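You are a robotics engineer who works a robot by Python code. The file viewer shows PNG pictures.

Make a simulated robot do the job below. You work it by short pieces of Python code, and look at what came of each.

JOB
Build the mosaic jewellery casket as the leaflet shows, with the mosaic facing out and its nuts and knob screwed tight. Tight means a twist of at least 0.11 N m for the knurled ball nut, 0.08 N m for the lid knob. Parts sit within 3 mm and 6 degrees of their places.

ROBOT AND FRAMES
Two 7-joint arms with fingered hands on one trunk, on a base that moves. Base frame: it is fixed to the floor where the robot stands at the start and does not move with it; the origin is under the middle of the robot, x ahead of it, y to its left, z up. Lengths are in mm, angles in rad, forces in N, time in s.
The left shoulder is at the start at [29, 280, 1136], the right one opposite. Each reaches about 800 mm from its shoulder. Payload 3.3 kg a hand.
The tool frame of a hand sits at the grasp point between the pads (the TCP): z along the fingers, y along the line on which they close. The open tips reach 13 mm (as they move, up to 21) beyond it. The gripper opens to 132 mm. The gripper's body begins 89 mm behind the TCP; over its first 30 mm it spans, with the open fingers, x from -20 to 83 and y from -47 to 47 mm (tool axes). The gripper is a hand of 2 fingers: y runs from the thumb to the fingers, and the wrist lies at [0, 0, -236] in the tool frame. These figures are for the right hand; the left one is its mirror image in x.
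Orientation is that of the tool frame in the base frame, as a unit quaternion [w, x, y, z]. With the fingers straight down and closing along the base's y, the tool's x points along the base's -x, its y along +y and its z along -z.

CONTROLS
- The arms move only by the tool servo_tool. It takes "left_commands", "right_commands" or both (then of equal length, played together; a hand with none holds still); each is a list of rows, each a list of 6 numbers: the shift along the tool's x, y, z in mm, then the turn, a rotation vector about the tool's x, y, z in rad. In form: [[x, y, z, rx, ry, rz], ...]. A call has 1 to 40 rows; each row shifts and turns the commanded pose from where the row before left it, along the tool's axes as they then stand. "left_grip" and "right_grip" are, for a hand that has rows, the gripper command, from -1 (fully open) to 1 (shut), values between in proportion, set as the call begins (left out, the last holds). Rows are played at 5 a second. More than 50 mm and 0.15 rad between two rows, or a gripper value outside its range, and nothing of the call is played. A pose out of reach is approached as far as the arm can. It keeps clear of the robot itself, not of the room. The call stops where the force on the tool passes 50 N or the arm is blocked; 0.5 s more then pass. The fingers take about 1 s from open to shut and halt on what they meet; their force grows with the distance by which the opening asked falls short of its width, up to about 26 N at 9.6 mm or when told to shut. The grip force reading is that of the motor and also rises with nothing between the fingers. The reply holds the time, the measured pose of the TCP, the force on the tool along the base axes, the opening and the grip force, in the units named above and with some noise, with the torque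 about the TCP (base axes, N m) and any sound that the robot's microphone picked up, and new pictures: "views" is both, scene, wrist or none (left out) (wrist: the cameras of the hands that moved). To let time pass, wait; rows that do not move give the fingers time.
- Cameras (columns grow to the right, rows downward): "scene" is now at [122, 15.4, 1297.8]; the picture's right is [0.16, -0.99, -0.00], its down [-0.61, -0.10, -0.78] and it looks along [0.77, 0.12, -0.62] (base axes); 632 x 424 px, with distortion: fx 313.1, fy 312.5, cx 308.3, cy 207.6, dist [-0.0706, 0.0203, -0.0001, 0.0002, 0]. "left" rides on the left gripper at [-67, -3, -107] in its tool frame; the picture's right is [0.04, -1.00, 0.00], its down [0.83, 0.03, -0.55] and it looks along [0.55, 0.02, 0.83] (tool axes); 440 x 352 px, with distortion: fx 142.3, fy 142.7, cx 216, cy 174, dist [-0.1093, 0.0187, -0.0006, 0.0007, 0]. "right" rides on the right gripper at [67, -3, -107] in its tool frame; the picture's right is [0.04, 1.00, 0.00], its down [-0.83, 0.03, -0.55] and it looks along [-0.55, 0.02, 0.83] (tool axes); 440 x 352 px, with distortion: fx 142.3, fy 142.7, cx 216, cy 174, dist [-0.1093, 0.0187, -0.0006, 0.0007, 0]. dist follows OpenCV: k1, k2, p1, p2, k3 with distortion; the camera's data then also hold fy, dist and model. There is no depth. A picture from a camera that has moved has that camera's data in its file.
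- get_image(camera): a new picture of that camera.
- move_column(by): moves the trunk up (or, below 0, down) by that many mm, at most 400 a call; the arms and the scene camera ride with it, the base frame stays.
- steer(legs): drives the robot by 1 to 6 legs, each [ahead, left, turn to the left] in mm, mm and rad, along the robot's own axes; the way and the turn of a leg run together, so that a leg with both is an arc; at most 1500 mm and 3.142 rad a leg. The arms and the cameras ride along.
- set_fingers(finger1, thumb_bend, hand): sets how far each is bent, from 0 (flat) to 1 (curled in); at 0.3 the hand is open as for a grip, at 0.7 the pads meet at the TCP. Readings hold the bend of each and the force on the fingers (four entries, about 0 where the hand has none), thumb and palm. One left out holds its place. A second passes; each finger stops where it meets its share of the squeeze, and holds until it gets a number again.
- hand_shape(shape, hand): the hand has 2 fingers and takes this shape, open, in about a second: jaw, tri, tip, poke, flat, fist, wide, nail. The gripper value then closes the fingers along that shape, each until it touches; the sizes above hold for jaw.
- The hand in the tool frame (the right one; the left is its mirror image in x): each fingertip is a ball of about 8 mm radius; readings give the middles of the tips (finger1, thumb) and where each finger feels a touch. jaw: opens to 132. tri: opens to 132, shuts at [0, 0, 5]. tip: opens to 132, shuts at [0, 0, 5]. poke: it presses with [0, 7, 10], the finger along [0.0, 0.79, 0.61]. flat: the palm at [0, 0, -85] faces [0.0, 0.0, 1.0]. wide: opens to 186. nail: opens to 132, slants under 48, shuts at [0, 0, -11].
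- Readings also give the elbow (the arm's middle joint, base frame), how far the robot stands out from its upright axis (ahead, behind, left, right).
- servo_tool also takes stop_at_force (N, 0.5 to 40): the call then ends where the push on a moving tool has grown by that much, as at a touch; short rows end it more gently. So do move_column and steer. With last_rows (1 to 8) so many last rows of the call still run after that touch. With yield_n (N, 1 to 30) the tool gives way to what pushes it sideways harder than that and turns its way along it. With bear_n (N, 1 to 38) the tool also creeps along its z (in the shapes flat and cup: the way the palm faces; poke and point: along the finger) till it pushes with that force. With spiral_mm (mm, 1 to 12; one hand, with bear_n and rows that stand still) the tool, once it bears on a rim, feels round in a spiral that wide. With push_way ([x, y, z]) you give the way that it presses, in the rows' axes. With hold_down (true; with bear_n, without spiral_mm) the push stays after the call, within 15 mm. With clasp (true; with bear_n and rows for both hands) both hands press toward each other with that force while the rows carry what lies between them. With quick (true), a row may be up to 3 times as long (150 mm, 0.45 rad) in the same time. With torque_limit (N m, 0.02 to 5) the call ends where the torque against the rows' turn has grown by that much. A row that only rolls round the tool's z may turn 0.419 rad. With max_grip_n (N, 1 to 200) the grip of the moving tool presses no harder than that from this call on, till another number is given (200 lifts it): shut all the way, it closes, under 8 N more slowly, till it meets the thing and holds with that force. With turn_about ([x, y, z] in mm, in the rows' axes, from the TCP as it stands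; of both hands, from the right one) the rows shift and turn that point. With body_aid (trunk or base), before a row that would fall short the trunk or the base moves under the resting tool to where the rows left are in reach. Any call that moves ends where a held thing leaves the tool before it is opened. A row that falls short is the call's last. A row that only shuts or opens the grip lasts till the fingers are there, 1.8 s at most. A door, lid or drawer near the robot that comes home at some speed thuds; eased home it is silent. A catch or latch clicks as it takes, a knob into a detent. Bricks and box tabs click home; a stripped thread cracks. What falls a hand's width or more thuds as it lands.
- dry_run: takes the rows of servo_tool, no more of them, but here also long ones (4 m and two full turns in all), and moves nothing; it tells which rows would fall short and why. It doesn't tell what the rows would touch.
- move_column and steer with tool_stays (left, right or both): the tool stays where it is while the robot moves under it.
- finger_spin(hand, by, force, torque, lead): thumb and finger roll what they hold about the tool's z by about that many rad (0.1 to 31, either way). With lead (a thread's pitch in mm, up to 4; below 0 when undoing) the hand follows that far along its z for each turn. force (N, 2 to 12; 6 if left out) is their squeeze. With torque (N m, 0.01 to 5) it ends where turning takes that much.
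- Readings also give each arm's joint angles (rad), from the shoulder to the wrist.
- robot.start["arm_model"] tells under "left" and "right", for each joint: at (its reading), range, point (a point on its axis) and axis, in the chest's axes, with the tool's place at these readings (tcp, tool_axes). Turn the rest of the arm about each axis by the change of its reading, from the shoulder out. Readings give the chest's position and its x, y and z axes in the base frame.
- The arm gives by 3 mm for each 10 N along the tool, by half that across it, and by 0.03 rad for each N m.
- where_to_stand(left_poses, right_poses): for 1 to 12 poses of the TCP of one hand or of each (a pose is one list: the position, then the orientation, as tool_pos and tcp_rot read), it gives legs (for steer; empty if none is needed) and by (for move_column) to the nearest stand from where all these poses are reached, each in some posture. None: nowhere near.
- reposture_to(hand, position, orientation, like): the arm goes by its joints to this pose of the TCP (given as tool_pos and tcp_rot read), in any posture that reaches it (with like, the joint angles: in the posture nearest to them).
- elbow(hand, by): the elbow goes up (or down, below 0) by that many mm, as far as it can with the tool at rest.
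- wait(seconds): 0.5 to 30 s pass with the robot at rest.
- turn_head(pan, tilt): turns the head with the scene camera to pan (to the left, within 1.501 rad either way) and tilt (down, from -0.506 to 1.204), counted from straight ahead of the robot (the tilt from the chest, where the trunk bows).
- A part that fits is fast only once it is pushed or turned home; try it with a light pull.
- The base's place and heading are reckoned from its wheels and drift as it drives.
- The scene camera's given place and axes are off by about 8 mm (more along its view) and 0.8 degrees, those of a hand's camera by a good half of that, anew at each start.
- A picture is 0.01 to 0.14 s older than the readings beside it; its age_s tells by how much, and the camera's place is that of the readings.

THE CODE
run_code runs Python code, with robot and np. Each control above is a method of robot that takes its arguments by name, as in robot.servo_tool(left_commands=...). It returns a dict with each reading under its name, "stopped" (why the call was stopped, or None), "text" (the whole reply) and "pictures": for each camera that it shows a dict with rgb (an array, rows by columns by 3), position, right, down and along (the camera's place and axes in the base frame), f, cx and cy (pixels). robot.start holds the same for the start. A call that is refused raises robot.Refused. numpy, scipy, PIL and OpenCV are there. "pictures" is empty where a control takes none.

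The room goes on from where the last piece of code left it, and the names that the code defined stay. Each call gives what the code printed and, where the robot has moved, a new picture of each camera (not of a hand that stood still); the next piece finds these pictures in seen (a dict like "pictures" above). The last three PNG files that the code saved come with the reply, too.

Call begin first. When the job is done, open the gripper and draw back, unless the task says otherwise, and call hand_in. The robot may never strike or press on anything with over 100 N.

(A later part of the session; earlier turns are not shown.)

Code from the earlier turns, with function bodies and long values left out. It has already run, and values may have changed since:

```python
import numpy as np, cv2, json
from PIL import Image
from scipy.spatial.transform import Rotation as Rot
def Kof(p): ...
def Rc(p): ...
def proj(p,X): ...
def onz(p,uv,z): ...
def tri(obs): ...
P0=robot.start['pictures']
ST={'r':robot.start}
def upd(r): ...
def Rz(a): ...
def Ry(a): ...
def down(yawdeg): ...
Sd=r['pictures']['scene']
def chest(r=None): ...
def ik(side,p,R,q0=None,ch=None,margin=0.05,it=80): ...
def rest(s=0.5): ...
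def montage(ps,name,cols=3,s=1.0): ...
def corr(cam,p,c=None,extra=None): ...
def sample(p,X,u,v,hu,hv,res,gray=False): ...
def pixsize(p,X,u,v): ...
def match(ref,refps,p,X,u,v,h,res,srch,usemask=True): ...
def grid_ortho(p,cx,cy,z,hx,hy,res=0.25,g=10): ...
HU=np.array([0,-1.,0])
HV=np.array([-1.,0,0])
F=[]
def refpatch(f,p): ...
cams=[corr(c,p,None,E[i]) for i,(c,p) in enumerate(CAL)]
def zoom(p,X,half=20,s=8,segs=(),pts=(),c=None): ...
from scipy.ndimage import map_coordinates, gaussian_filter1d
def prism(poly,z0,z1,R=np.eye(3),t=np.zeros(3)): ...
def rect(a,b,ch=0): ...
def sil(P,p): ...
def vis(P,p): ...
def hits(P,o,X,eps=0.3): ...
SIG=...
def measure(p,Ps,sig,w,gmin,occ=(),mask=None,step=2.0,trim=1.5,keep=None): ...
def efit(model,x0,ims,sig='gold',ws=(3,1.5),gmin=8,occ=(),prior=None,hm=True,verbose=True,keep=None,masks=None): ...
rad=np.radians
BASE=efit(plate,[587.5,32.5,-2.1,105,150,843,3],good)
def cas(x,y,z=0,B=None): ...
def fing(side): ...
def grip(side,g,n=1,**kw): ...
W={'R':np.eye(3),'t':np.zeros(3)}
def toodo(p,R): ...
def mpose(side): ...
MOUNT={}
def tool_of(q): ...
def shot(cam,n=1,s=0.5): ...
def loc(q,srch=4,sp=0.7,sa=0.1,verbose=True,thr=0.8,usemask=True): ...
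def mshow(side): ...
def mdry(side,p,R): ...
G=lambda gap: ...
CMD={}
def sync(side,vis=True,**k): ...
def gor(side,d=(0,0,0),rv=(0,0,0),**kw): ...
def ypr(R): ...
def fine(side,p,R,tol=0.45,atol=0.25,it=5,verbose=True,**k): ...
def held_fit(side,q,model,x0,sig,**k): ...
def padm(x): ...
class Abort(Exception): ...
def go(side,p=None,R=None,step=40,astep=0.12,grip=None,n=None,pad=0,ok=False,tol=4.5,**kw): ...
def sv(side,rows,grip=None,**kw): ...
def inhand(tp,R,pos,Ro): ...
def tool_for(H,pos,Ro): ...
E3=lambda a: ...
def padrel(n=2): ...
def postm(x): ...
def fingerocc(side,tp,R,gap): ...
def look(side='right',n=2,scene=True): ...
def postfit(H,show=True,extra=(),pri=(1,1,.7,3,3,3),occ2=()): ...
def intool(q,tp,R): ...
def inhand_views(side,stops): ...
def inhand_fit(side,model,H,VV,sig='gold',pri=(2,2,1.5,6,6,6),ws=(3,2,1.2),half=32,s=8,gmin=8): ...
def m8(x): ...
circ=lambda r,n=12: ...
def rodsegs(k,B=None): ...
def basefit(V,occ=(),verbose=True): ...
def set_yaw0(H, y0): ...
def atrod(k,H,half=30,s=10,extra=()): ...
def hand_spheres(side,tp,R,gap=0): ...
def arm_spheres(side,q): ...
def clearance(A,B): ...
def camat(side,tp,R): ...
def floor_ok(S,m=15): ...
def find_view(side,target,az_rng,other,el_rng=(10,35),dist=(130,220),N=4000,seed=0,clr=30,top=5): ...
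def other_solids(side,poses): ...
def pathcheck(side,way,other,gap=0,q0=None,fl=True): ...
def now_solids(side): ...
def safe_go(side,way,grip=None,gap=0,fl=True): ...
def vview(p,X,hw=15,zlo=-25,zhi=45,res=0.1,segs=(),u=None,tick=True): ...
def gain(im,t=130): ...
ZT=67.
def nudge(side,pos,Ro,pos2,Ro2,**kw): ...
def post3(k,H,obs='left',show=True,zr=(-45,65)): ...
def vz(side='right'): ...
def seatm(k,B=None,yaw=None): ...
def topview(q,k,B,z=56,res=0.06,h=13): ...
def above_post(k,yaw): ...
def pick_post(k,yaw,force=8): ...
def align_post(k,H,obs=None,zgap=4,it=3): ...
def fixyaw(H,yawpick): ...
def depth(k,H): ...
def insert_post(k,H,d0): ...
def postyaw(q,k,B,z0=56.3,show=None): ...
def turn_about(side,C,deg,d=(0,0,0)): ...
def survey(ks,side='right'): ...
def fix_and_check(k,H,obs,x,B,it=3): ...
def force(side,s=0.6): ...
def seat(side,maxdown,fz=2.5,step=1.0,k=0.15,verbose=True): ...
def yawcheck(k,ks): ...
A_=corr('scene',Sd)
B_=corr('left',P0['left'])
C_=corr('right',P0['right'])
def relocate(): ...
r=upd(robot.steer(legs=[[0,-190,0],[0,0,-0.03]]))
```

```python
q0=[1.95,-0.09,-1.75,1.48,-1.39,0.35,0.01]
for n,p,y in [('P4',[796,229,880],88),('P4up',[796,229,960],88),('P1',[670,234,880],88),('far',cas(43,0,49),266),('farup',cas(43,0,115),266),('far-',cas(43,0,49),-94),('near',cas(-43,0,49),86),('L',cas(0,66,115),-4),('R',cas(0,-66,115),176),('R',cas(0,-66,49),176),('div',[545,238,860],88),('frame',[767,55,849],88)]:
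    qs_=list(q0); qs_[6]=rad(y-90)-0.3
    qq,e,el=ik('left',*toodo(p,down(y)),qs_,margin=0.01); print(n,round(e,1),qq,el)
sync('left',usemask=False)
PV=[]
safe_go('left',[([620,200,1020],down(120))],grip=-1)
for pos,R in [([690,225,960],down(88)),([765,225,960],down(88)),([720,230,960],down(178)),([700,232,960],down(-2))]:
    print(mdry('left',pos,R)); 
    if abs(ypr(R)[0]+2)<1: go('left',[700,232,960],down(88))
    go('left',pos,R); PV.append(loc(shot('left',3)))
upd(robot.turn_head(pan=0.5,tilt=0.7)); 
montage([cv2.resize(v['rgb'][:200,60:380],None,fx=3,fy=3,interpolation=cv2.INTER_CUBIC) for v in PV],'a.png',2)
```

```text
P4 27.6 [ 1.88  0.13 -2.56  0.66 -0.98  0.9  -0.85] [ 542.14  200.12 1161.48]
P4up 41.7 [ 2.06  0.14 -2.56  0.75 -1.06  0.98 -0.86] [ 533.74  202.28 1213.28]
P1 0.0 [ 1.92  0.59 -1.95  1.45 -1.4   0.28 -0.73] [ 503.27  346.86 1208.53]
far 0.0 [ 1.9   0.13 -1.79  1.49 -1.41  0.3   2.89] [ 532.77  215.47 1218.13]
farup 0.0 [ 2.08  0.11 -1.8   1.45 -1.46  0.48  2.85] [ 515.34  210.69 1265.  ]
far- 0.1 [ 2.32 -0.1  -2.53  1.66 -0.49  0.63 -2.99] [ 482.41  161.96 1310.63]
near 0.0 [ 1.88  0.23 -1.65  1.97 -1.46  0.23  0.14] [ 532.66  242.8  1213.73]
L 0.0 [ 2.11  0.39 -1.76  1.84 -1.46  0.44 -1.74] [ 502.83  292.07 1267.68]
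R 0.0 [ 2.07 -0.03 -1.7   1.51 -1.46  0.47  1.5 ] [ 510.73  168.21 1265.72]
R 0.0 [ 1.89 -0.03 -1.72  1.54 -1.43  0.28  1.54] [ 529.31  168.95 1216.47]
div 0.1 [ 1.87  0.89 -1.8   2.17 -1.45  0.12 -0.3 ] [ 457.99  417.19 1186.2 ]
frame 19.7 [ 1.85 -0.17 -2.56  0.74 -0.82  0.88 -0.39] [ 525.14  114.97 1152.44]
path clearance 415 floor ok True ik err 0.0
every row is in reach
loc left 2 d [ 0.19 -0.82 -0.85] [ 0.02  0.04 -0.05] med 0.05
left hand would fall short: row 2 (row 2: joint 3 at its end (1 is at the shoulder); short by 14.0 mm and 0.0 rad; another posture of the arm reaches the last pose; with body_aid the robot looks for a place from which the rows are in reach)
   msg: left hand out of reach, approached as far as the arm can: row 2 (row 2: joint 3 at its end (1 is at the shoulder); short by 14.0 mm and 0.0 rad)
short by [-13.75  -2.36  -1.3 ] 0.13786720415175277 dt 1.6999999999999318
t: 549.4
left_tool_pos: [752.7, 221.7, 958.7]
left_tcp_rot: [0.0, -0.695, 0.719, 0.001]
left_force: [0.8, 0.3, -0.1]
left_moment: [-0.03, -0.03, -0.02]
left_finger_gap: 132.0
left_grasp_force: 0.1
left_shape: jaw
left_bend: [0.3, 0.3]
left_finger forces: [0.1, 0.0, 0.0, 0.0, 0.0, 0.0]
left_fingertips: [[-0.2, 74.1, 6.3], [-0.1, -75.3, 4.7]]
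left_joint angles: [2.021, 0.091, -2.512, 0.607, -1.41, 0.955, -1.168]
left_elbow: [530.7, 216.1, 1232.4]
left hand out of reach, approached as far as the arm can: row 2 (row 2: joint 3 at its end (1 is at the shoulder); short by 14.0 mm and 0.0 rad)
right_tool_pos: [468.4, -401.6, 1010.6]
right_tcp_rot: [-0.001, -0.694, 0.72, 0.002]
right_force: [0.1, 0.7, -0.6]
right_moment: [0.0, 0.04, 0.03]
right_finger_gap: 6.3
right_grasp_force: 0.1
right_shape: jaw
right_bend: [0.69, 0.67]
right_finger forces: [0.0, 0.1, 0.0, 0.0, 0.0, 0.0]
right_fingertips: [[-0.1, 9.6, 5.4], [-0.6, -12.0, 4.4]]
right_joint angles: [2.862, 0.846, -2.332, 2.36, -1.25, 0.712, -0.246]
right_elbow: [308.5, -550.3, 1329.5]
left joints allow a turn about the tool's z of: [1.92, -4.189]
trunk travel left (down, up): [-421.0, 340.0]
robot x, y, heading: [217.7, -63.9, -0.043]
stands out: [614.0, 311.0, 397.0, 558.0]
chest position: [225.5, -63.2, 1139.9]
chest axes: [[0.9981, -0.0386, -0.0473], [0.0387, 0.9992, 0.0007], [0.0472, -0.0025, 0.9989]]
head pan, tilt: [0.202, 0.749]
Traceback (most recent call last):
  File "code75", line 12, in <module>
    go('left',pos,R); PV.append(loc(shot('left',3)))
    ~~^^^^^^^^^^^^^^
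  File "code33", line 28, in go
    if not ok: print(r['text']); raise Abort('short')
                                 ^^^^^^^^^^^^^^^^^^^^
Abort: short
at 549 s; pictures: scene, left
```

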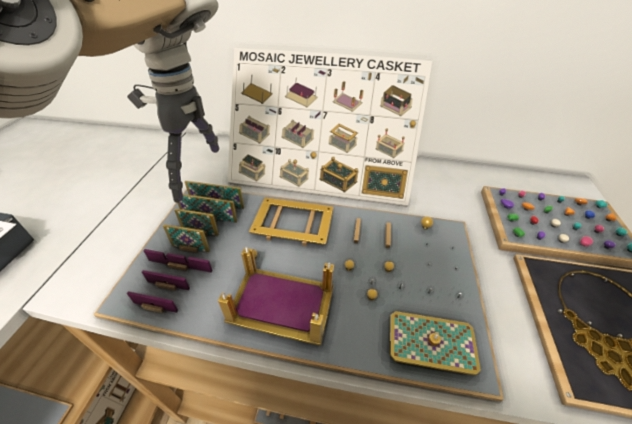

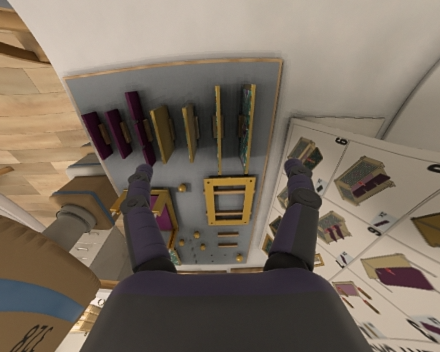

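```python
CMD['left']=mpose('left')
cp,cR=chest()
tg=[('P4',[796,229,880],88),('P4up',[796,229,900],88),('P4up2',[780,229,950],88),('P3',[754,231,880],88),('P1',[670,234,880],88),('frame',[767,55,849],88),('far',cas(43,0,49),266),('farup',cas(43,0,115),266),('near',cas(-43,0,49),86),('nearup',cas(-43,0,115),86),('L',cas(0,66,115),-4),('R',cas(0,-66,115),176),('R',cas(0,-66,49),176),('div',[545,238,860],88)]
for dz in (0,60,120):
  for name,qs0 in(('up',[1.95,-0.09,-1.75,1.48,-1.39,0.35,0.01]),('down',[1.0,0.1,-0.3,0.8,0,-1.7,0])):
    print('dz',dz,name)
    for n,p,y in tg:
        best=None
        for j7 in(-2,0,2):
            qs_=list(qs0); qs_[6]=j7
            qq,e,el=ik('left',*toodo(p,down(y)),qs_,(cp+[0,0,dz],cR),margin=0.03,it=150)
            if best is None or e<best[0]-0.5: best=(e,qq,el)
        print('   ',n,round(best[0],1),best[1],best[2].round())
```

```text
dz 0 up
    P4 25.7 [ 1.75  0.03 -2.54  0.32 -1.23  0.98 -1.13] [ 541.  223. 1189.]
    P4up 26.4 [ 1.84  0.07 -2.54  0.47 -1.18  0.97 -1.04] [ 535.  237. 1214.]
    P4up2 23.5 [ 1.95  0.07 -2.54  0.51 -1.32  1.01 -1.13] [ 524.  237. 1245.]
    P3 0.2 [ 1.8   0.14 -2.25  0.49 -1.42  0.66 -1.23] [ 542.  224. 1178.]
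    P1 0.0 [ 1.9   0.6  -1.9   1.45 -1.44  0.25 -0.74] [ 505.  349. 1204.]
    frame 19.1 [ 1.71 -0.28 -2.54  0.36 -1.13  0.97 -0.71] [ 530.  133. 1176.]
    far 0.1 [ 1.89  0.14 -1.77  1.49 -1.44  0.29  2.88] [ 535.  216. 1215.]
    farup 0.3 [ 2.49 -0.09 -2.54  1.65 -0.45  0.8  -2.97] [ 452.  165. 1348.]
    near 0.0 [ 1.89  0.23 -1.66  1.97 -1.44  0.24  0.15] [ 533.  243. 1217.]
    nearup 0.0 [ 2.09  0.23 -1.64  1.95 -1.44  0.44  0.13] [ 512.  246. 1271.]
    L 0.0 [ 2.12  0.39 -1.77  1.86 -1.44  0.45 -1.73] [ 503.  292. 1271.]
    R 0.0 [ 2.09 -0.03 -1.71  1.52 -1.44  0.48  1.52] [ 511.  169. 1268.]
    R 0.0 [ 1.89 -0.03 -1.7   1.54 -1.44  0.28  1.54] [ 531.  169. 1215.]
    div 0.2 [ 1.89  0.89 -1.83  2.18 -1.44  0.12 -0.29] [ 458.  417. 1190.]
dz 0 down
    P4 0.1 [ 1.27  0.07  0.15  0.61 -0.42 -1.87 -2.85] [ 536.  230. 1070.]
    P4up 0.1 [ 1.3   0.07  0.16  0.63 -0.41 -1.91 -2.86] [ 538.  229. 1078.]
    P4up2 0.1 [ 1.54  0.12  0.36  0.3  -1.03 -1.98 -2.3 ] [ 543.  250. 1144.]
    P3 1.7 [ 1.4   0.15  0.44  0.28 -1.44 -1.98 -1.95] [ 539.  259. 1105.]
    P1 91.3 [ 0.49 -0.02  0.18  1.84 -0.04 -1.98  2.97] [402. 246. 891.]
    frame 0.0 [ 1.17 -0.23 -0.02  0.69 -0.3  -1.84 -2.63] [ 517.  138. 1044.]
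    far 100.6 [ 0.41 -0.14 -0.41  1.94  0.06 -1.98  0.36] [367. 134. 884.]
    farup 87.2 [ 1.6  -0.31  0.35  0.06 -1.14 -1.98  1.43] [ 530.  125. 1163.]
    near 115.2 [ 0.1  -0.02 -0.54  2.39 -0.11 -1.98 -2.52] [288. 187. 851.]
    nearup 150.8 [ 0.02 -0.37 -0.23  2.48 -0.28 -1.98 -2.84] [265. 103. 871.]
    L 145.5 [ 1.29  0.63 -1.89  2.48  1.44 -1.98  2.05] [ 464.  372. 1013.]
    R 142.7 [ 0.35 -0.12 -0.62  2.15  0.12 -1.98 -1.02] [336. 128. 874.]
    R 105.9 [ 0.34 -0.13 -0.63  2.01  0.14 -1.98 -1.04] [337. 132. 873.]
    div 93.6 [ 0.86  0.93 -1.62  2.48  1.44 -1.98 -2.97] [ 402.  427. 1004.]
dz 60 up
    P4 21.9 [ 1.67  0.06 -2.54  0.39 -1.03  0.91 -0.97] [ 543.  235. 1223.]
    P4up 21.7 [ 1.71  0.07 -2.54  0.41 -1.07  0.92 -0.99] [ 542.  235. 1236.]
    P4up2 14.0 [ 1.79  0.04 -2.54  0.37 -1.28  0.97 -1.16] [ 538.  227. 1260.]
    P3 0.2 [ 1.66  0.14 -2.16  0.41 -1.36  0.55 -1.25] [ 545.  220. 1197.]
    P1 0.0 [ 1.7   0.61 -1.8   1.4  -1.41  0.1  -0.78] [ 511.  351. 1216.]
    frame 20.7 [ 1.72 -0.17 -2.54  0.69 -0.8   0.77 -0.4 ] [ 526.  116. 1175.]
    far 0.2 [ 1.71  0.14 -1.73  1.45 -1.44  0.11  2.85] [ 544.  216. 1223.]
    farup 0.1 [ 1.91  0.13 -1.77  1.49 -1.44  0.3   2.88] [ 534.  216. 1280.]
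    near 0.0 [ 1.71  0.22 -1.7   1.93 -1.44  0.05  0.11] [ 543.  239. 1225.]
    nearup 0.0 [ 1.91  0.23 -1.66  1.98 -1.44  0.26  0.15] [ 532.  243. 1282.]
    L 0.0 [ 1.93  0.41 -1.75  1.88 -1.44  0.26 -1.71] [ 522.  295. 1282.]
    R 0.0 [ 1.91 -0.03 -1.7   1.55 -1.44  0.29  1.54] [ 530.  169. 1280.]
    R 0.0 [ 1.71 -0.03 -1.71  1.5  -1.44  0.1   1.5 ] [ 540.  167. 1223.]
    div 0.1 [ 1.65  0.89 -1.78  2.11 -1.4  -0.07 -0.35] [ 465.  416. 1202.]
dz 60 down
    P4 0.2 [ 1.22  0.09  0.09  0.5  -0.42 -1.69 -2.84] [ 532.  235. 1115.]
    P4up 0.1 [ 1.23  0.09  0.12  0.55 -0.43 -1.76 -2.84] [ 532.  233. 1118.]
    P4up2 0.2 [ 1.3   0.07  0.35  0.6  -0.89 -1.98 -2.47] [ 537.  235. 1135.]
    P3 0.0 [ 0.96  0.02  0.24  1.03 -0.46 -1.97 -2.87] [ 501.  219. 1046.]
    P1 53.4 [ 0.52  0.07  0.02  1.67  0.13 -1.98  2.97] [412. 230. 956.]
    frame 0.1 [ 1.14 -0.21 -0.08  0.53 -0.3  -1.64 -2.62] [ 516.  143. 1096.]
    far 63.3 [ 0.42 -0.24 -0.25  1.76 -0.26 -1.98  0.51] [384. 154. 947.]
    farup 104.0 [ 0.41 -0.14 -0.41  1.95  0.06 -1.98  0.36] [366. 134. 944.]
    near 82.0 [ 0.05 -0.06 -0.45  2.24 -0.09 -1.98 -2.64] [304. 222. 912.]
    nearup 118.4 [ 0.1  -0.   -0.55  2.41 -0.1  -1.98 -2.51] [282. 179. 911.]
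    L 116.7 [ 0.12 -0.09 -0.21  2.33 -0.11 -1.98  1.84] [317. 227. 915.]
    R 109.5 [ 0.34 -0.13 -0.63  2.03  0.13 -1.98 -1.04] [337. 132. 933.]
    R 68.4 [ 0.37 -0.16 -0.64  1.85  0.15 -1.98 -1.06] [348. 130. 937.]
    div 65.2 [-0.07  0.14 -0.03  2.32  0.26 -1.98  2.97] [252. 200. 908.]
dz 120 up
    P4 25.9 [ 1.53  0.06 -2.54  0.33 -0.91  0.86 -0.9 ] [ 544.  233. 1244.]
    P4up 24.0 [ 1.58  0.06 -2.54  0.35 -0.95  0.88 -0.92] [ 544.  233. 1257.]
    P4up2 8.8 [ 1.75  0.11 -2.54  0.57 -1.02  0.85 -0.91] [ 544.  202. 1253.]
    P3 0.3 [ 1.53  0.09 -2.31  0.35 -1.16  0.66 -1.14] [ 541.  211. 1217.]
    P1 0.0 [ 1.56  0.59 -1.82  1.32 -1.29  0.03 -0.83] [ 514.  345. 1240.]
    frame 26.2 [ 1.4  -0.3  -2.54  0.15 -0.98  0.83 -0.7 ] [ 526.  126. 1209.]
    far 0.1 [ 1.52  0.13 -1.67  1.34 -1.44 -0.07  2.75] [ 543.  213. 1228.]
    farup 0.2 [ 1.73  0.14 -1.73  1.45 -1.44  0.13  2.85] [ 543.  217. 1288.]
    near 0.0 [ 1.52  0.21 -1.72  1.83 -1.43 -0.13  0.02] [ 542.  237. 1230.]
    nearup 0.0 [ 1.73  0.22 -1.7   1.94 -1.44  0.07  0.12] [ 542.  239. 1290.]
    L 0.3 [ 1.79  0.4  -1.8   1.86 -1.37  0.11 -1.72] [ 531.  293. 1302.]
    R 0.0 [ 1.73 -0.03 -1.71  1.51 -1.44  0.12  1.51] [ 539.  168. 1288.]
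    R 0.0 [ 1.55 -0.04 -1.74  1.41 -1.39 -0.04  1.43] [ 539.  164. 1236.]
    div 0.1 [ 1.48  0.86 -1.82  1.99 -1.28 -0.22 -0.46] [ 468.  410. 1226.]
dz 120 down
    P4 1.2 [ 1.26  0.04  0.04  0.2   0.12 -1.41  2.97] [ 535.  217. 1186.]
    P4up 0.2 [ 1.25  0.1   0.02  0.3  -0.32 -1.5  -2.91] [ 534.  234. 1182.]
    P4up2 0.0 [ 1.11  0.06  0.18  0.77 -0.46 -1.86 -2.83] [ 520.  228. 1143.]
    P3 0.0 [ 0.91  0.06  0.18  0.89 -0.49 -1.78 -2.82] [ 492.  229. 1094.]
    P1 14.0 [ 0.53  0.07  0.    1.52  0.15 -1.98  2.97] [ 414.  229. 1017.]
    frame 4.0 [ 1.22 -0.25 -0.1   0.14 -0.   -1.32 -2.87] [ 515.  133. 1162.]
    far 24.7 [ 0.45 -0.23 -0.27  1.59 -0.23 -1.98  0.51] [ 390.  152. 1011.]
    farup 66.8 [ 0.42 -0.25 -0.25  1.77 -0.27 -1.98  0.51] [ 384.  153. 1007.]
    near 47.0 [ 0.1  -0.08 -0.45  2.05 -0.1  -1.98 -2.63] [310. 207. 974.]
    nearup 85.3 [ 0.05 -0.06 -0.45  2.26 -0.09 -1.98 -2.65] [304. 223. 972.]
    L 83.0 [ 0.14 -0.06 -0.24  2.17 -0.06 -1.98  1.84] [323. 227. 977.]
    R 72.3 [ 0.36 -0.15 -0.64  1.87  0.15 -1.98 -1.06] [346. 130. 997.]
    R 28.4 [ 0.41 -0.19 -0.65  1.66  0.18 -1.98 -1.09] [ 361.  125. 1004.]
    div 28.8 [ 0.02  0.05  0.05  2.11  0.13 -1.98  2.97] [274. 231. 969.]
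at 549 s; pictures: none, as the robot has not moved
```

```python
sync('left'); PV.append(loc(shot('left',3)))
def trygo(side,pos,R,**k):
    t=mdry(side,pos,R)
    if not t.startswith('every'): raise Abort(t)
    return go(side,pos,R,**k)
for pos,R in [([720,230,955],down(178)),([700,232,960],down(88)),([700,232,950],down(-2))]:
    trygo('left',pos,R); PV.append(loc(shot('left',3)))
upd(robot.turn_head(pan=0.5,tilt=0.7)); 
montage([cv2.resize(v['rgb'][:200,60:380],None,fx=3,fy=3,interpolation=cv2.INTER_CUBIC) for v in PV[:3]+PV[4:]],'a.png',2)
```

```text
loc left 1 d [-0.09  0.56 -0.39] [ 0.07  0.   -0.01] med 0.03
loc left 5 d [ 0.17 -0.03 -0.36] [-0.08 -0.08  0.04] med 0.11
loc left 4 d [ 0.19  0.12 -0.42] [ 0.01 -0.01  0.09] med 0.09
loc left 5 d [ 0.81 -0.53 -0.52] [ 0.01 -0.12  0.04] med 0.07
at 563 s; pictures: scene, left, a.png
```

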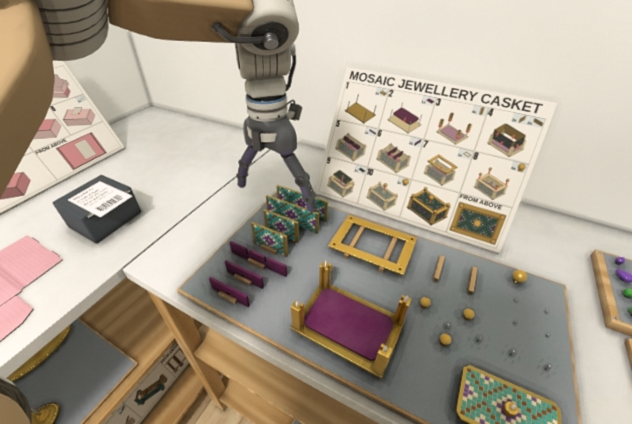

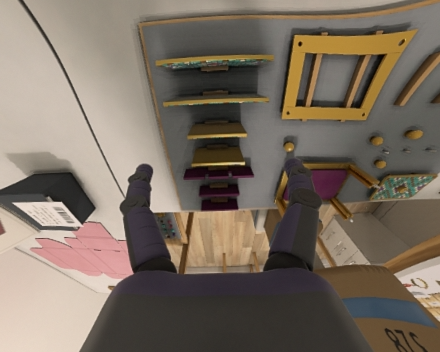

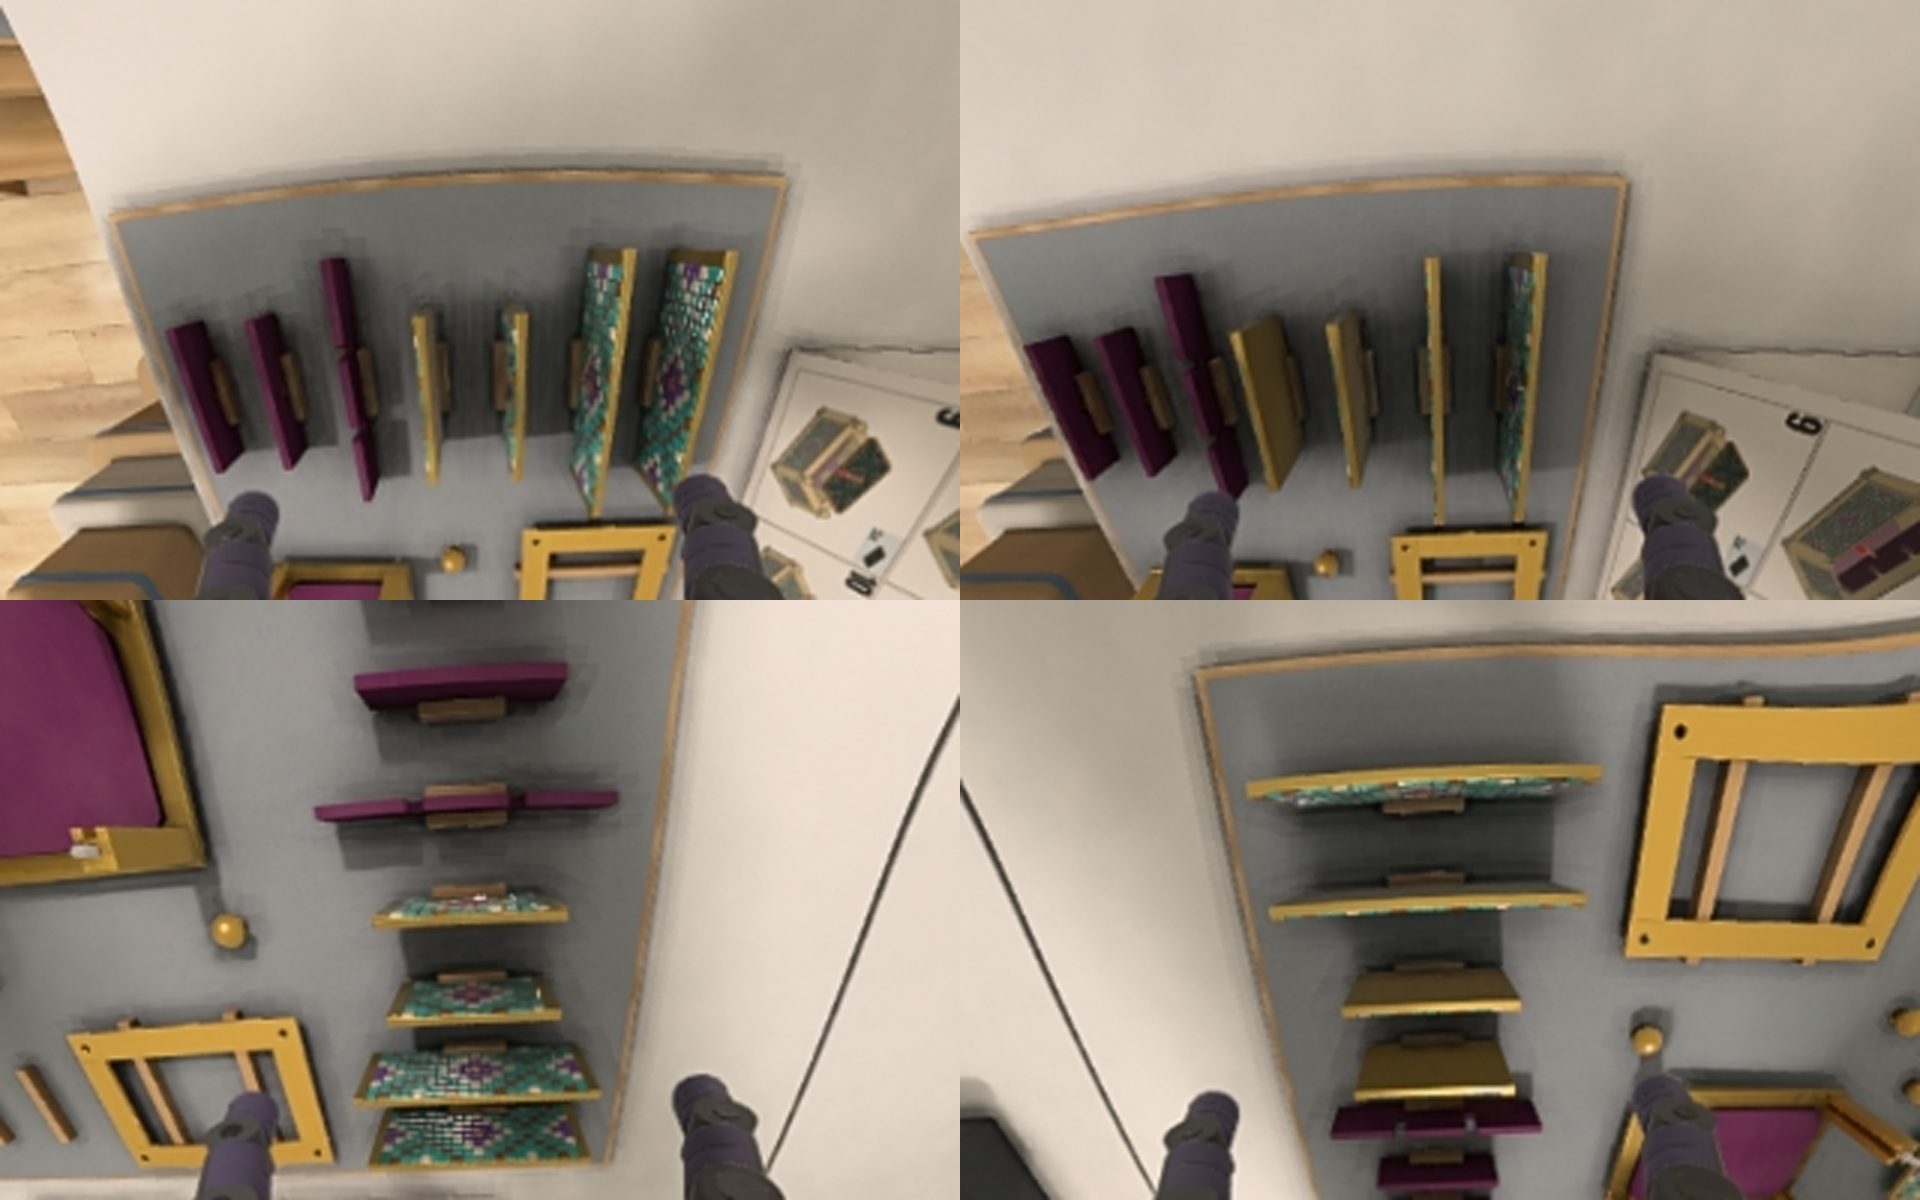

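```python
SIG['gl']=lambda f:f[...,0]*1.0+f[...,1]*0.3-f[...,2]*0.8
def topm(x): return [prism(rect(x[3]/2,x[4]/2),x[5]-0.05,x[5],Rz(rad(x[2])),[x[0],x[1],0])]
PAN=[]
for x0 in ([670.5,233.8,-2.1,3.5,78,887],[712.3,232.2,-2.1,3.5,78,887],[754.3,230.6,-2.1,3.5,124,887],[796.3,229.1,-2.1,3.5,124,887]):
    PAN.append(efit(topm,x0,PV+[cams[i] for i in (17,18,19,20,21,22,25)],'gl',ws=(2,1.2,1),gmin=6))
def newf(name,X,h,res,refcam,ims,u=HU,v=HV):
    f=dict(name=name,X=np.array(X,float),u=u,v=v,h=h,res=res,ruv=proj(refcam,X)[0],on=True)
    for srch in (6,2.4):
        ref,rp=refpatch(f,refcam); O=[(refcam,f['ruv'])]
        for p in ims:
            if p is refcam: continue
            m=match(ref,rp,p,f['X'],u,v,h,res,res*round(srch/res))
            if m and m[1]>0.85: O.append((p,m[0]))
        X,e=tri(O); e=np.linalg.norm(e,axis=1); O=[o for o,e_ in zip(O,e) if e_<max(0.5,2*np.median(e))]; X,e=tri(O); f['X']=X
    f['ref'],f['rp']=sample(refcam,X,u,v,h,h,res)[0],np.mean(pixsize(refcam,X,u,v))
    print(name,X,len(O),np.median(np.linalg.norm(e,axis=1))); return f
print(onz(cams[19],[(122,46),(348,47)],831),onz(cams[4],[(160,50)],831),onz(cams[2],[(116,141)],831))
montage([grid_ortho(cams[19],515,335,831,25,25,0.15),grid_ortho(cams[19],838,322,831,25,25,0.15),grid_ortho(cams[4],498,-283,831,25,25,0.15),grid_ortho(cams[2],820,-290,831,25,25,0.15)],'a.png',4)
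```

```text
fit [670.79 233.89  -2.28   4.57  77.51 886.21] sd [0.03 0.17 0.07 0.05 0.34 0.13] n 654 med 0.22
fit [712.61 231.93  -2.04   4.63  77.48 886.15] sd [0.04 0.18 0.08 0.06 0.36 0.14] n 641 med 0.27
fit [752.91 186.99  -2.11   4.9  104.27 885.98] sd [0.11 3.44 0.09 0.07 6.84 0.14] n 714 med 0.27
fit [796.21 228.83  -2.08   4.29 123.7  886.29] sd [0.06 0.25 0.05 0.06 0.51 0.11] n 699 med 0.28
[[519.79 329.27 831.  ]
 [851.66 316.39 831.  ]] [[ 493.26 -281.12  831.  ]] [[ 830.54 -300.9   831.  ]]
at 563 s; pictures: a.png
```

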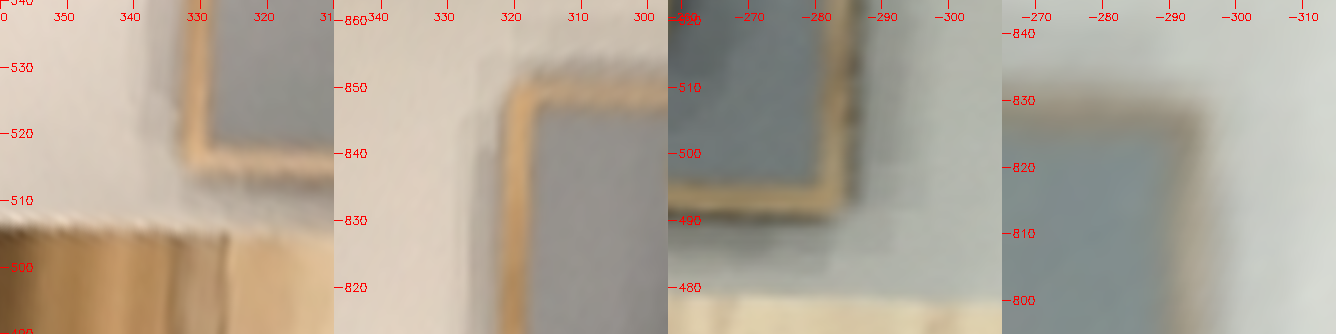

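```python
PAN[2]=np.array([754.4,230.4,-2.1,4.5,123.7,886.2])
for name,X,ri in [('matNL',[522,325,830.8],19),('matFL',[843,314,830.8],19),('matNR',[499,-276,830.8],4),('matFR',[822,-288,830.8],2)]:
    F.append(newf(name,X,10,0.4,cams[ri],cams))
PT=2.0; PHH=55.6
def panel_model(L,Hh=PHH,T=PT): return lambda x:[prism(rect(T,L/2),0,Hh,E3(x[3:6]),x[:3])]
def measure_any(p,Ps,w,gmin,occ=(),mask=None,step=2.0,trim=1.5,keep=None): pass
_measure=measure
def measure(p,Ps,sig,w,gmin,occ=(),mask=None,step=2.0,trim=1.5,keep=None):
    if sig!='any': return _measure(p,Ps,sig,w,gmin,occ,mask,step,trim,keep)
    S=p['rgb'].astype(np.float32); S=np.dstack([0.6*S.mean(-1),SIG['gold'](S),S[...,0]-S[...,1]]); H,W_=S.shape[:2]; out=[]
    for k,P in enumerate(Ps):
        for a,b in sil(P,p):
            A,B=P['V'][a],P['V'][b]
            if min((A-p['position'])@p['along'],(B-p['position'])@p['along'])<15: continue
            ab=proj(p,[A,B]); L=np.linalg.norm(ab[1]-ab[0])
            if L<2*trim+0.5 or L>700: continue
            n=max(1,int((L-2*trim)/step)); ss=(trim+(np.arange(n)+.5)*(L-2*trim)/n)/L
            X=A+ss[:,None]*(B-A); q=proj(p,X); tt=proj(p,X+(B-A)*0.01)-q; tt/=np.linalg.norm(tt,axis=1,keepdims=True); nn=np.c_[tt[:,1],-tt[:,0]]
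            ok=(q[:,0]>w+1)&(q[:,0]<W_-w-2)&(q[:,1]>w+1)&(q[:,1]<H-w-2)
            for O in list(occ)+[Q_ for j,Q_ in enumerate(Ps) if j!=k]: ok&=~hits(O,p['position'],X)
            if keep is not None: ok&=keep(X)
            if mask is not None: ok&=mask[q[:,1].clip(0,H-1).astype(int),q[:,0].clip(0,W_-1).astype(int)]==0
            ds=np.arange(-w-1,w+1.01,0.25)
            for i in np.where(ok)[0]:
                z=(q[i]+np.array([-1,0,1.])[:,None,None]*tt[i]+ds[None,:,None]*nn[i]).astype(np.float32)
                pr=cv2.remap(S,z[...,0],z[...,1],cv2.INTER_LINEAR).mean(0)
                g=np.linalg.norm(gaussian_filter1d(pr,2.0,order=1,axis=0),axis=1)*4; j=(g[4:-4]*(1-0.4*(ds[4:-4]/w)**2)).argmax()+4
                if g[j]<gmin or j in(4,len(g)-5): continue
                den=g[j-1]-2*g[j]+g[j+1]; dj=np.clip(0.5*(g[j-1]-g[j+1])/den,-1,1) if den<0 else 0
                out.append((k,a,b,ss[i],q[i]+(ds[j]+dj*.25)*nn[i],nn[i]))
    return out
def above_panel(P,zt,depth=11,pitch=0,gap=15):
    R=Ry(rad(-pitch))@down(90+P[2]); C=np.array([P[0],P[1],zt-depth]); tp=C-R@[0,0,5]
    trygo('left',tp+[-2*pitch,0,55],R,grip=G(gap))
    q=fine('left',tp+[0,0,depth+14],R,tol=0.5,atol=0.35)
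    return tp,R,q
trygo('left',[690,232,960],down(88))
tpk,Rk,q=above_panel(PAN[0],886.2)
x=efit(lambda x:topm(np.r_[x,PAN[0][3:]]),PAN[0][:3],[q],'gl',hm=False,occ=fingerocc('left',*tool_of(q),15),ws=(2,1.2)); fing('left')
Image.fromarray(zoom(q,tpk,(70,60),7,vis(topm(np.r_[x,PAN[0][3:]])[0],q))).save('a.png')
```

```text
matNL [521.18 326.52 829.97] 3 0.3492567588625747
matFL [835.83 312.89 839.61] 2 0.3621519770301513
matNR [ 498.72 -276.28  829.27] 6 0.14512220679055068
matFR [ 823.59 -290.32  828.32] 9 0.26136963238131333
fine left err [-0.28 -0.21 -0.25] [-0.08  0.14  0.01] it 1
fit [670.99 232.92  -1.48] sd [0.09 0.32 0.24] n 62 med 0.36
jaw 15.0 [[0.4, 14.4, 5.2], [0.5, -16.5, 4.3]] [0.66, 0.66] 0.2 [0.0, 0.1, 0.0, 0.0, 0.1, 0.1]
at 570 s; pictures: scene, left, a.png
```

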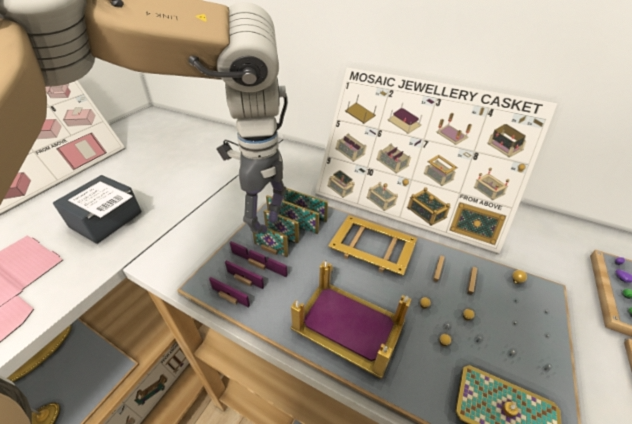

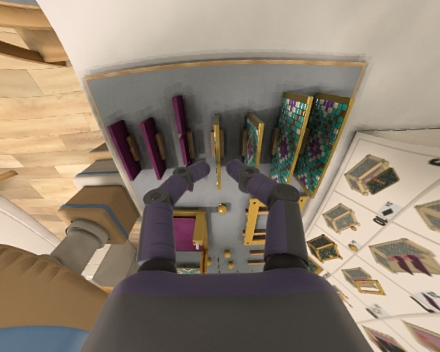

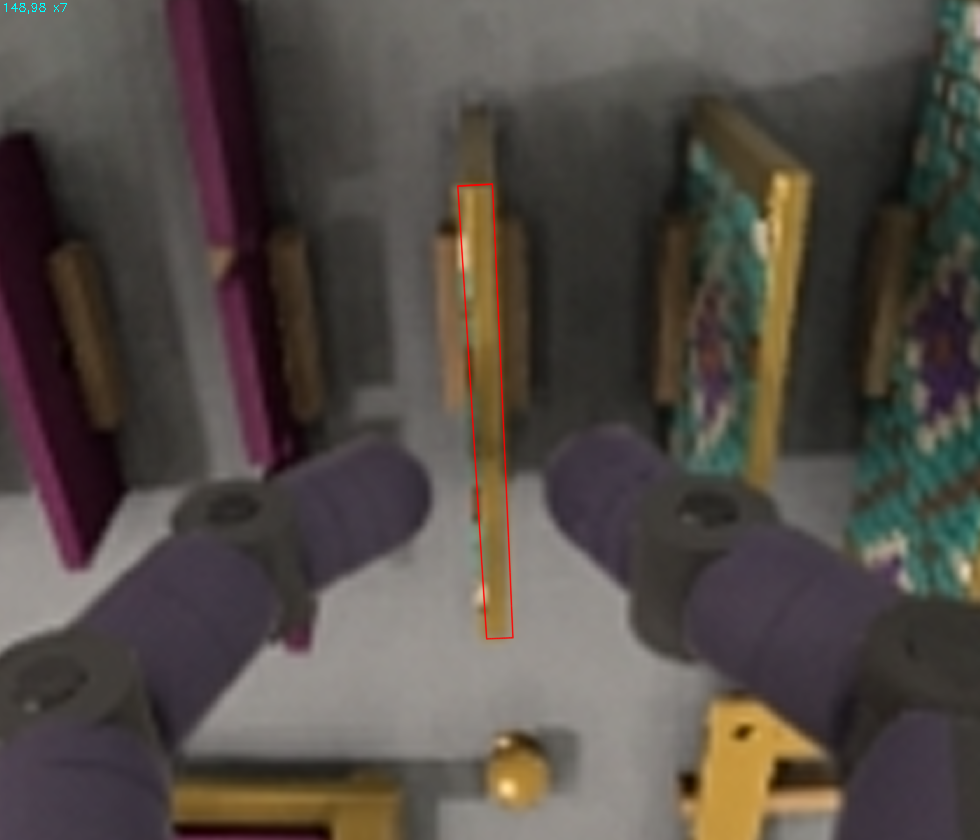

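```python
for f in F:
    if f['name'].startswith('mat'): f['on']=False
def grab(side,tp,R,force,lift=(10,45),Pobj=None):
    go(side,tp+[0,0,4],R,step=6,stop_at_force=4)
    q=fine(side,tp,R,tol=0.5,atol=0.35,it=3); t0,R0=tool_of(q)
    grip(side,1,max_grip_n=force); rest(); mshow(side); fing(side)
    gor(side,[0,0,lift[0]],step=2.5,stop_at_force=6); gor(side,[0,0,lift[1]],step=8); rest(); mshow(side); fing(side)
    return t0,R0
t0,R0=grab('left',tpk+[-0.3,0,0],Rk,8,lift=(12,60))
mS=panel_model(77.5); mL=panel_model(123.7)
H=inhand(t0,R0,[PAN[0][0],PAN[0][1],830.6],Rz(rad(PAN[0][2])))
def pose6(tp,R,H): return np.r_[tp+R@H[0],Rot.from_matrix(R@H[1]).as_euler('xyz',degrees=True)]
def heldfit(side,model,H,obs=None,sig='any',pri=(1.5,1,1,3,2,2),ws=(3,2,1.2),occ2=(),half=(60,45),s=5,scene=True,gmin=5):
    q,qs,tp,R,occ=look(side,3,scene); V=[q]+([qs] if scene else [])
    if obs: V.append(loc(shot(obs,3,0),usemask=False,verbose=False))
    x0=pose6(tp,R,H); R0=E3(x0[3:])
    # parameters in the part's own axes
    def full(y): return np.r_[x0[:3]+R0@y[:3],Rot.from_matrix(R0@E3(y[3:])).as_euler('xyz',degrees=True)]
    y=efit(lambda y:model(full(y)),np.zeros(6),V,sig,hm=False,occ=occ+list(occ2),ws=ws,prior=pri,gmin=gmin); x=full(y); M=model(x)
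    print('pred',x0,'\n fit',x)
    montage([gain(zoom(v,M[0]['c'],half,s,[sg for m_ in M for sg in vis(m_,v)])) for v in V],'a.png',3)
    return x,tp,R,V
x,tp,R,V=heldfit('left',mS,H,pri=(1.5,1,1,2,4,2),half=(45,55),s=7)
```

```text
fine left err [ 0.5  -0.15  0.05] [ 0.15 -0.25 -0.  ] it 2
t=576.0 left p=[671.34 236.11 879.9 ] ypr=[87.59 -0.01 -0.32] F=[-0.3, -0.4, -0.6] M=[-0.01, -0.03, -0.02] gap=2.1 gf=7.8 stop=None
jaw 2.1 [[-0.1, 7.7, 4.1], [-0.3, -7.6, 4.1]] [0.7, 0.69] 7.8 [7.6, 0.0, 0.1, 0.0, 7.4, 0.0]
t=579.9 left p=[669.94 236.51 952.  ] ypr=[87.59 -0.01 -0.32] F=[-0.4, 0.0, -0.9] M=[0.02, 0.02, -0.01] gap=2.1 gf=8.2 stop=None
jaw 2.1 [[-0.1, 7.7, 4.1], [-0.3, -7.6, 4.1]] [0.7, 0.69] 8.2 [7.5, 0.0, 0.0, 0.0, 7.4, 0.0]
fit [ 1.09 -0.72  2.13  0.55 -0.79  0.19] sd [0.09 0.3  0.26 0.53 0.14 0.16] n 112 med 0.22
pred [669.94 235.68 901.19  -0.02  -0.09  -2.3 ] 
 fit [671.   234.92 903.31   0.54  -0.88  -2.11]
at 580 s; pictures: scene, left, a.png
```

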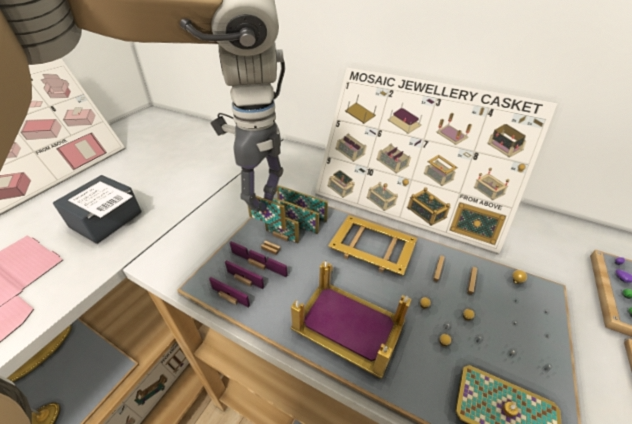

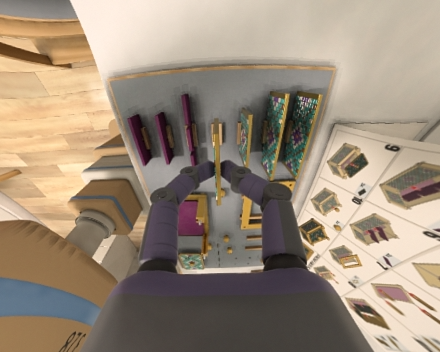

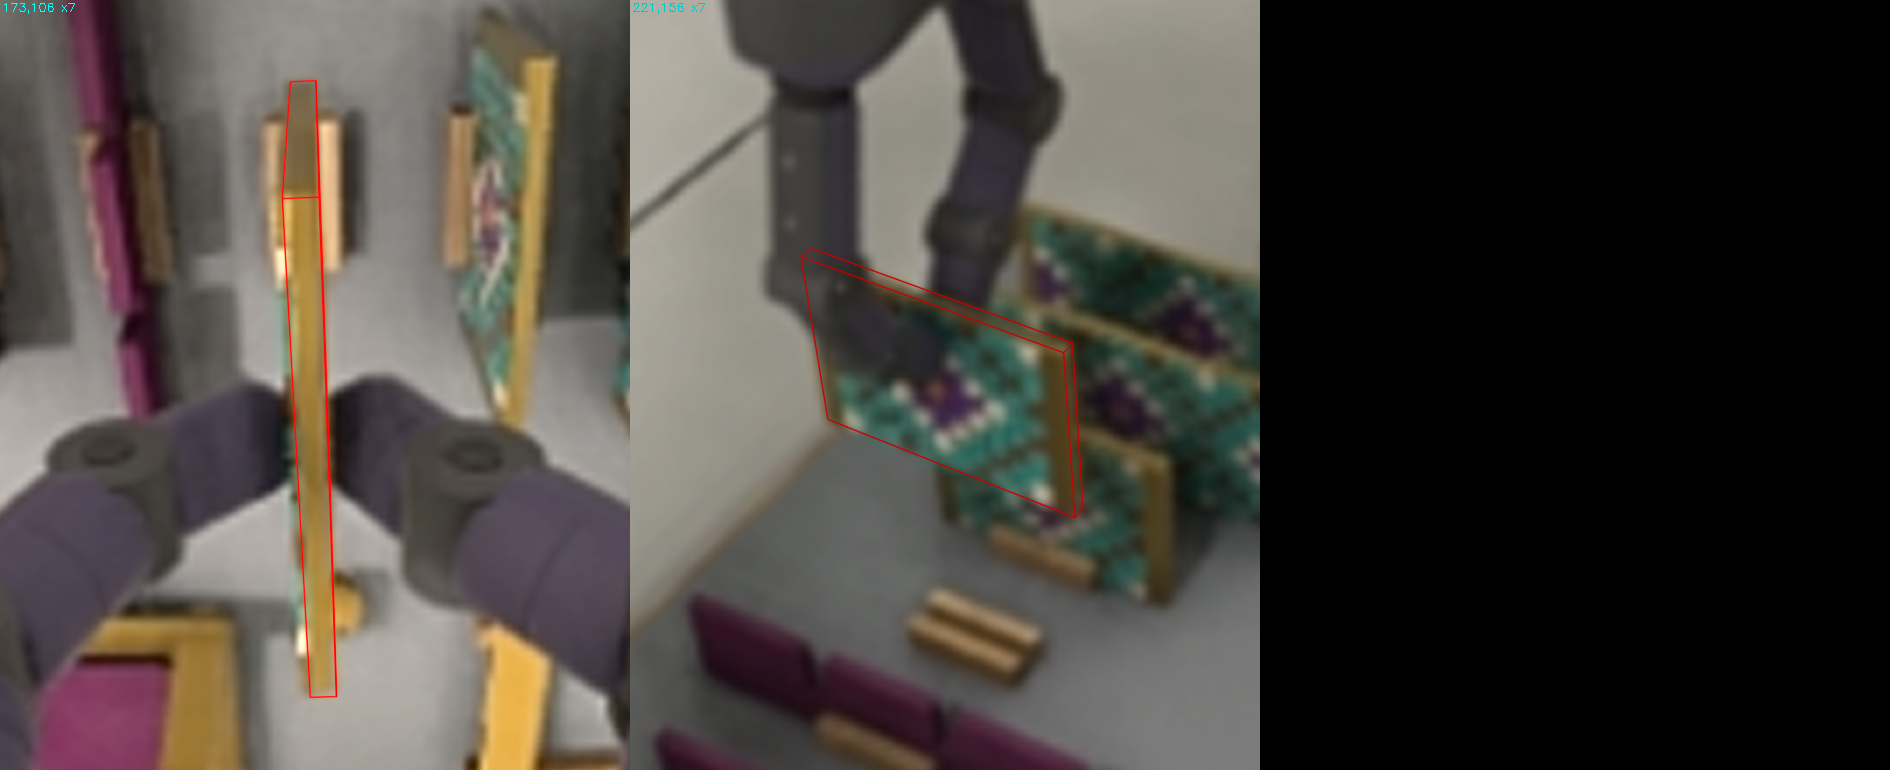

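```python
H=inhand(tp,R,x[:3],E3(x[3:]))
SLOT={'R':((0,-66),90),'L':((0,66),-90),'N':((-43,0),0),'F':((43,0),180)}
PZ=56.3
def slot_pose(k,z,B=None):
    B=BASE if B is None else B
    return cas(*SLOT[k][0],z,B),Rz(rad(B[2]+SLOT[k][1]))
tp_,R_=tool_for(H,*slot_pose('R',ZT+8)); print(tp_,ypr(R_))
gor('left',[0,0,tp_[2]+10-CMD['left'][0][2]],step=15)
trygo('left',[620,120,tp_[2]+10],down(130),step=25)
trygo('left',tp_+[0,0,8],R_,step=25); trygo('left',tp_,R_,step=8)
sync('right',usemask=False)
OS=other_solids('left',[(tp_,R_),(tp_-[0,0,75],R_)])
def find_view2(side,pts,az_rng,other,**k):
    out=find_view(side,np.mean(pts,0),az_rng,other,top=25,**k) if False else None
import io,contextlib
def find_viewp(side,pts,az_rng,other,top=5,**k):
    with contextlib.redirect_stdout(io.StringIO()): L=find_view(side,np.mean(pts,0),az_rng,other,top=120,**k)
    out=[]
    for c in L:
        uv=proj(camat(side,c[1],c[2]),pts)
        if (uv[:,0]>12).all() and (uv[:,0]<428).all() and (uv[:,1]>10).all() and (uv[:,1]<148).all():
            out.append(c); print(round(c[0],2),'tp',c[1],'z',c[2][:,2],'az,el',c[3],'D',round(c[4]),np.round(c[5]),'q',c[6])
            if len(out)>=top: break
    return out
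VW=find_viewp('right',[cas(a,-66,z) for a in(-50,50) for z in(45,100)],(-108,-80),OS,clr=55,dist=(150,260),el_rng=(8,30),N=6000)
print(ST['r']['right_joint angles'])
```

```text
[574.99 -28.17 966.29] [175.59   0.39   0.55]
[2.859, 0.843, -2.332, 2.358, -1.248, 0.712, -0.246]
at 586 s; pictures: scene, left
```

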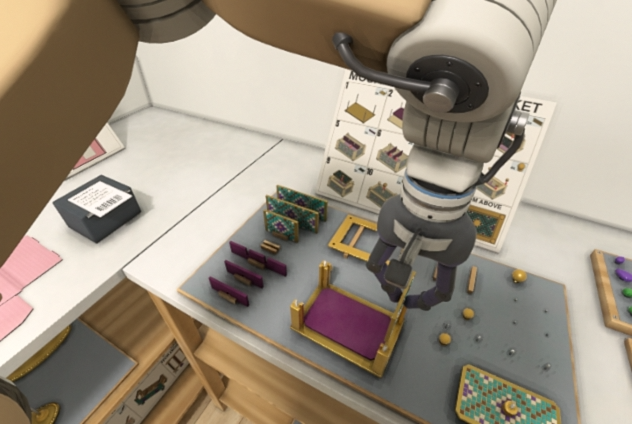

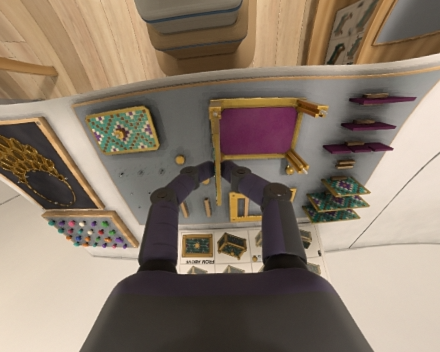

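```python
def floor_ok(S,m=15):
    z=S[:,2]-S[:,3]; need=np.full(len(S),852.)
    def box(x0,x1,y0,y1,h):
        k=(S[:,0]+S[:,3]>x0)&(S[:,0]-S[:,3]<x1)&(S[:,1]+S[:,3]>y0)&(S[:,1]-S[:,3]<y1); need[k]=np.maximum(need[k],h)
    box(655,810,160,300,888); box(535,640,165,305,862); box(BASE[0]-60,BASE[0]+60,BASE[1]-85,BASE[1]+85,925); box(540,565,-205,-180,870)
    return (z-need).min()>m and (S[:,0]+S[:,3]<850+(S[:,2]-831)*0.6).all()
def find_viewp(side,pts,az_rng,other,el_rng=(10,35),dist=(130,220),N=5000,seed=0,clr=45,top=5,vmax=148):
    rs=np.random.RandomState(seed); C=[]; pts=np.array(pts,float); target=pts.mean(0); q0=np.array(ST['r'][side+'_joint angles']); tm,Rm=MOUNT[side]; P_=robot.start['pictures'][side]
    for i in range(N):
        az=rad(rs.uniform(*az_rng)); el=rad(rs.uniform(*el_rng)); D=rs.uniform(*dist)
        d=-np.array([np.cos(el)*np.cos(az),np.cos(el)*np.sin(az),np.sin(el)]); cpos=target-d*D
        uv=(rs.uniform(60,380),rs.uniform(45,125))
        dc=np.r_[cv2.undistortPoints(np.array([[uv]],float),Kof(P_),P_['dist']).ravel(),1]; dc/=np.linalg.norm(dc)
        ax=np.cross(dc,d); R0=Rot.from_rotvec(ax/np.linalg.norm(ax)*np.arccos(dc@d)).as_matrix(); R=Rot.from_rotvec(d*rs.uniform(-np.pi,np.pi)).as_matrix()@R0@Rm.T
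        if R[2,2]>0.1: continue
        tp=cpos-R@tm; q=camat(side,tp,R); U=proj(q,pts)
        if ((pts-q['position'])@q['along']).min()<30 or not((U[:,0]>12).all() and (U[:,0]<428).all() and (U[:,1]>10).all() and (U[:,1]<vmax).all()): continue
        S=hand_spheres(side,tp,R)
        if not floor_ok(S) or clearance(S,other)<clr or S[:,0].min()<420: continue
        a=np.cross(d,[0,0,1]); a/=np.linalg.norm(a)
        C.append((np.linalg.norm(proj(q,pts+a)-U,axis=1).min()*np.cos(el),tp,R,np.degrees([az,el]),D,uv))
    C.sort(key=lambda c:-c[0]); out=[]
    for c in C[:200]:
        qq,e,elb=ik(side,*toodo(c[1],c[2]),q0,margin=0.12,it=40)
        if e<1 and clearance(arm_spheres(side,qq),other)>clr-10 and floor_ok(arm_spheres(side,qq),30):
            out.append(c+(qq,)); print(round(c[0],2),'tp',c[1],'z',c[2][:,2],'az,el',c[3],'D',round(c[4]),np.round(c[5]),'q',qq)
            if len(out)>=top: break
    return out
VW=find_viewp('right',[cas(a,-66,z) for a in(-50,50) for z in(45,100)],(-108,-80),OS,clr=55,dist=(150,260),el_rng=(8,30),N=20000)
```

```text
0.86 tp [ 688.59 -127.04  955.71] z [ 0.4   0.8  -0.44] az,el [-81.14   8.81] D 209 [335.  83.] q [ 1.79  0.71 -2.06  1.9  -0.05 -0.01  0.45]
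0.82 tp [668.43 -94.01 980.55] z [-0.06  0.99  0.1 ] az,el [-80.2   17.58] D 196 [143.  71.] q [ 1.05  0.43 -0.98  1.13 -0.81  0.91  0.8 ]
0.82 tp [ 456.93 -119.63  973.34] z [-0.34  0.87 -0.35] az,el [-104.77    9.47] D 215 [99. 80.] q [ 1.89  0.78 -2.22  2.14 -0.02  0.63 -0.58]
0.81 tp [ 464.21 -112.57  944.99] z [-0.25  0.81 -0.53] az,el [-102.26   10.9 ] D 206 [112.  95.] q [ 1.95  0.72 -2.18  2.21 -0.18  0.41 -0.74]
0.81 tp [ 668.35 -140.59  956.38] z [ 0.48  0.68 -0.55] az,el [-91.26  13.96] D 209 [330.  87.] q [ 1.94  0.7  -2.1   2.09 -0.23 -0.25  0.71]
at 586 s; pictures: none, as the robot has not moved
```

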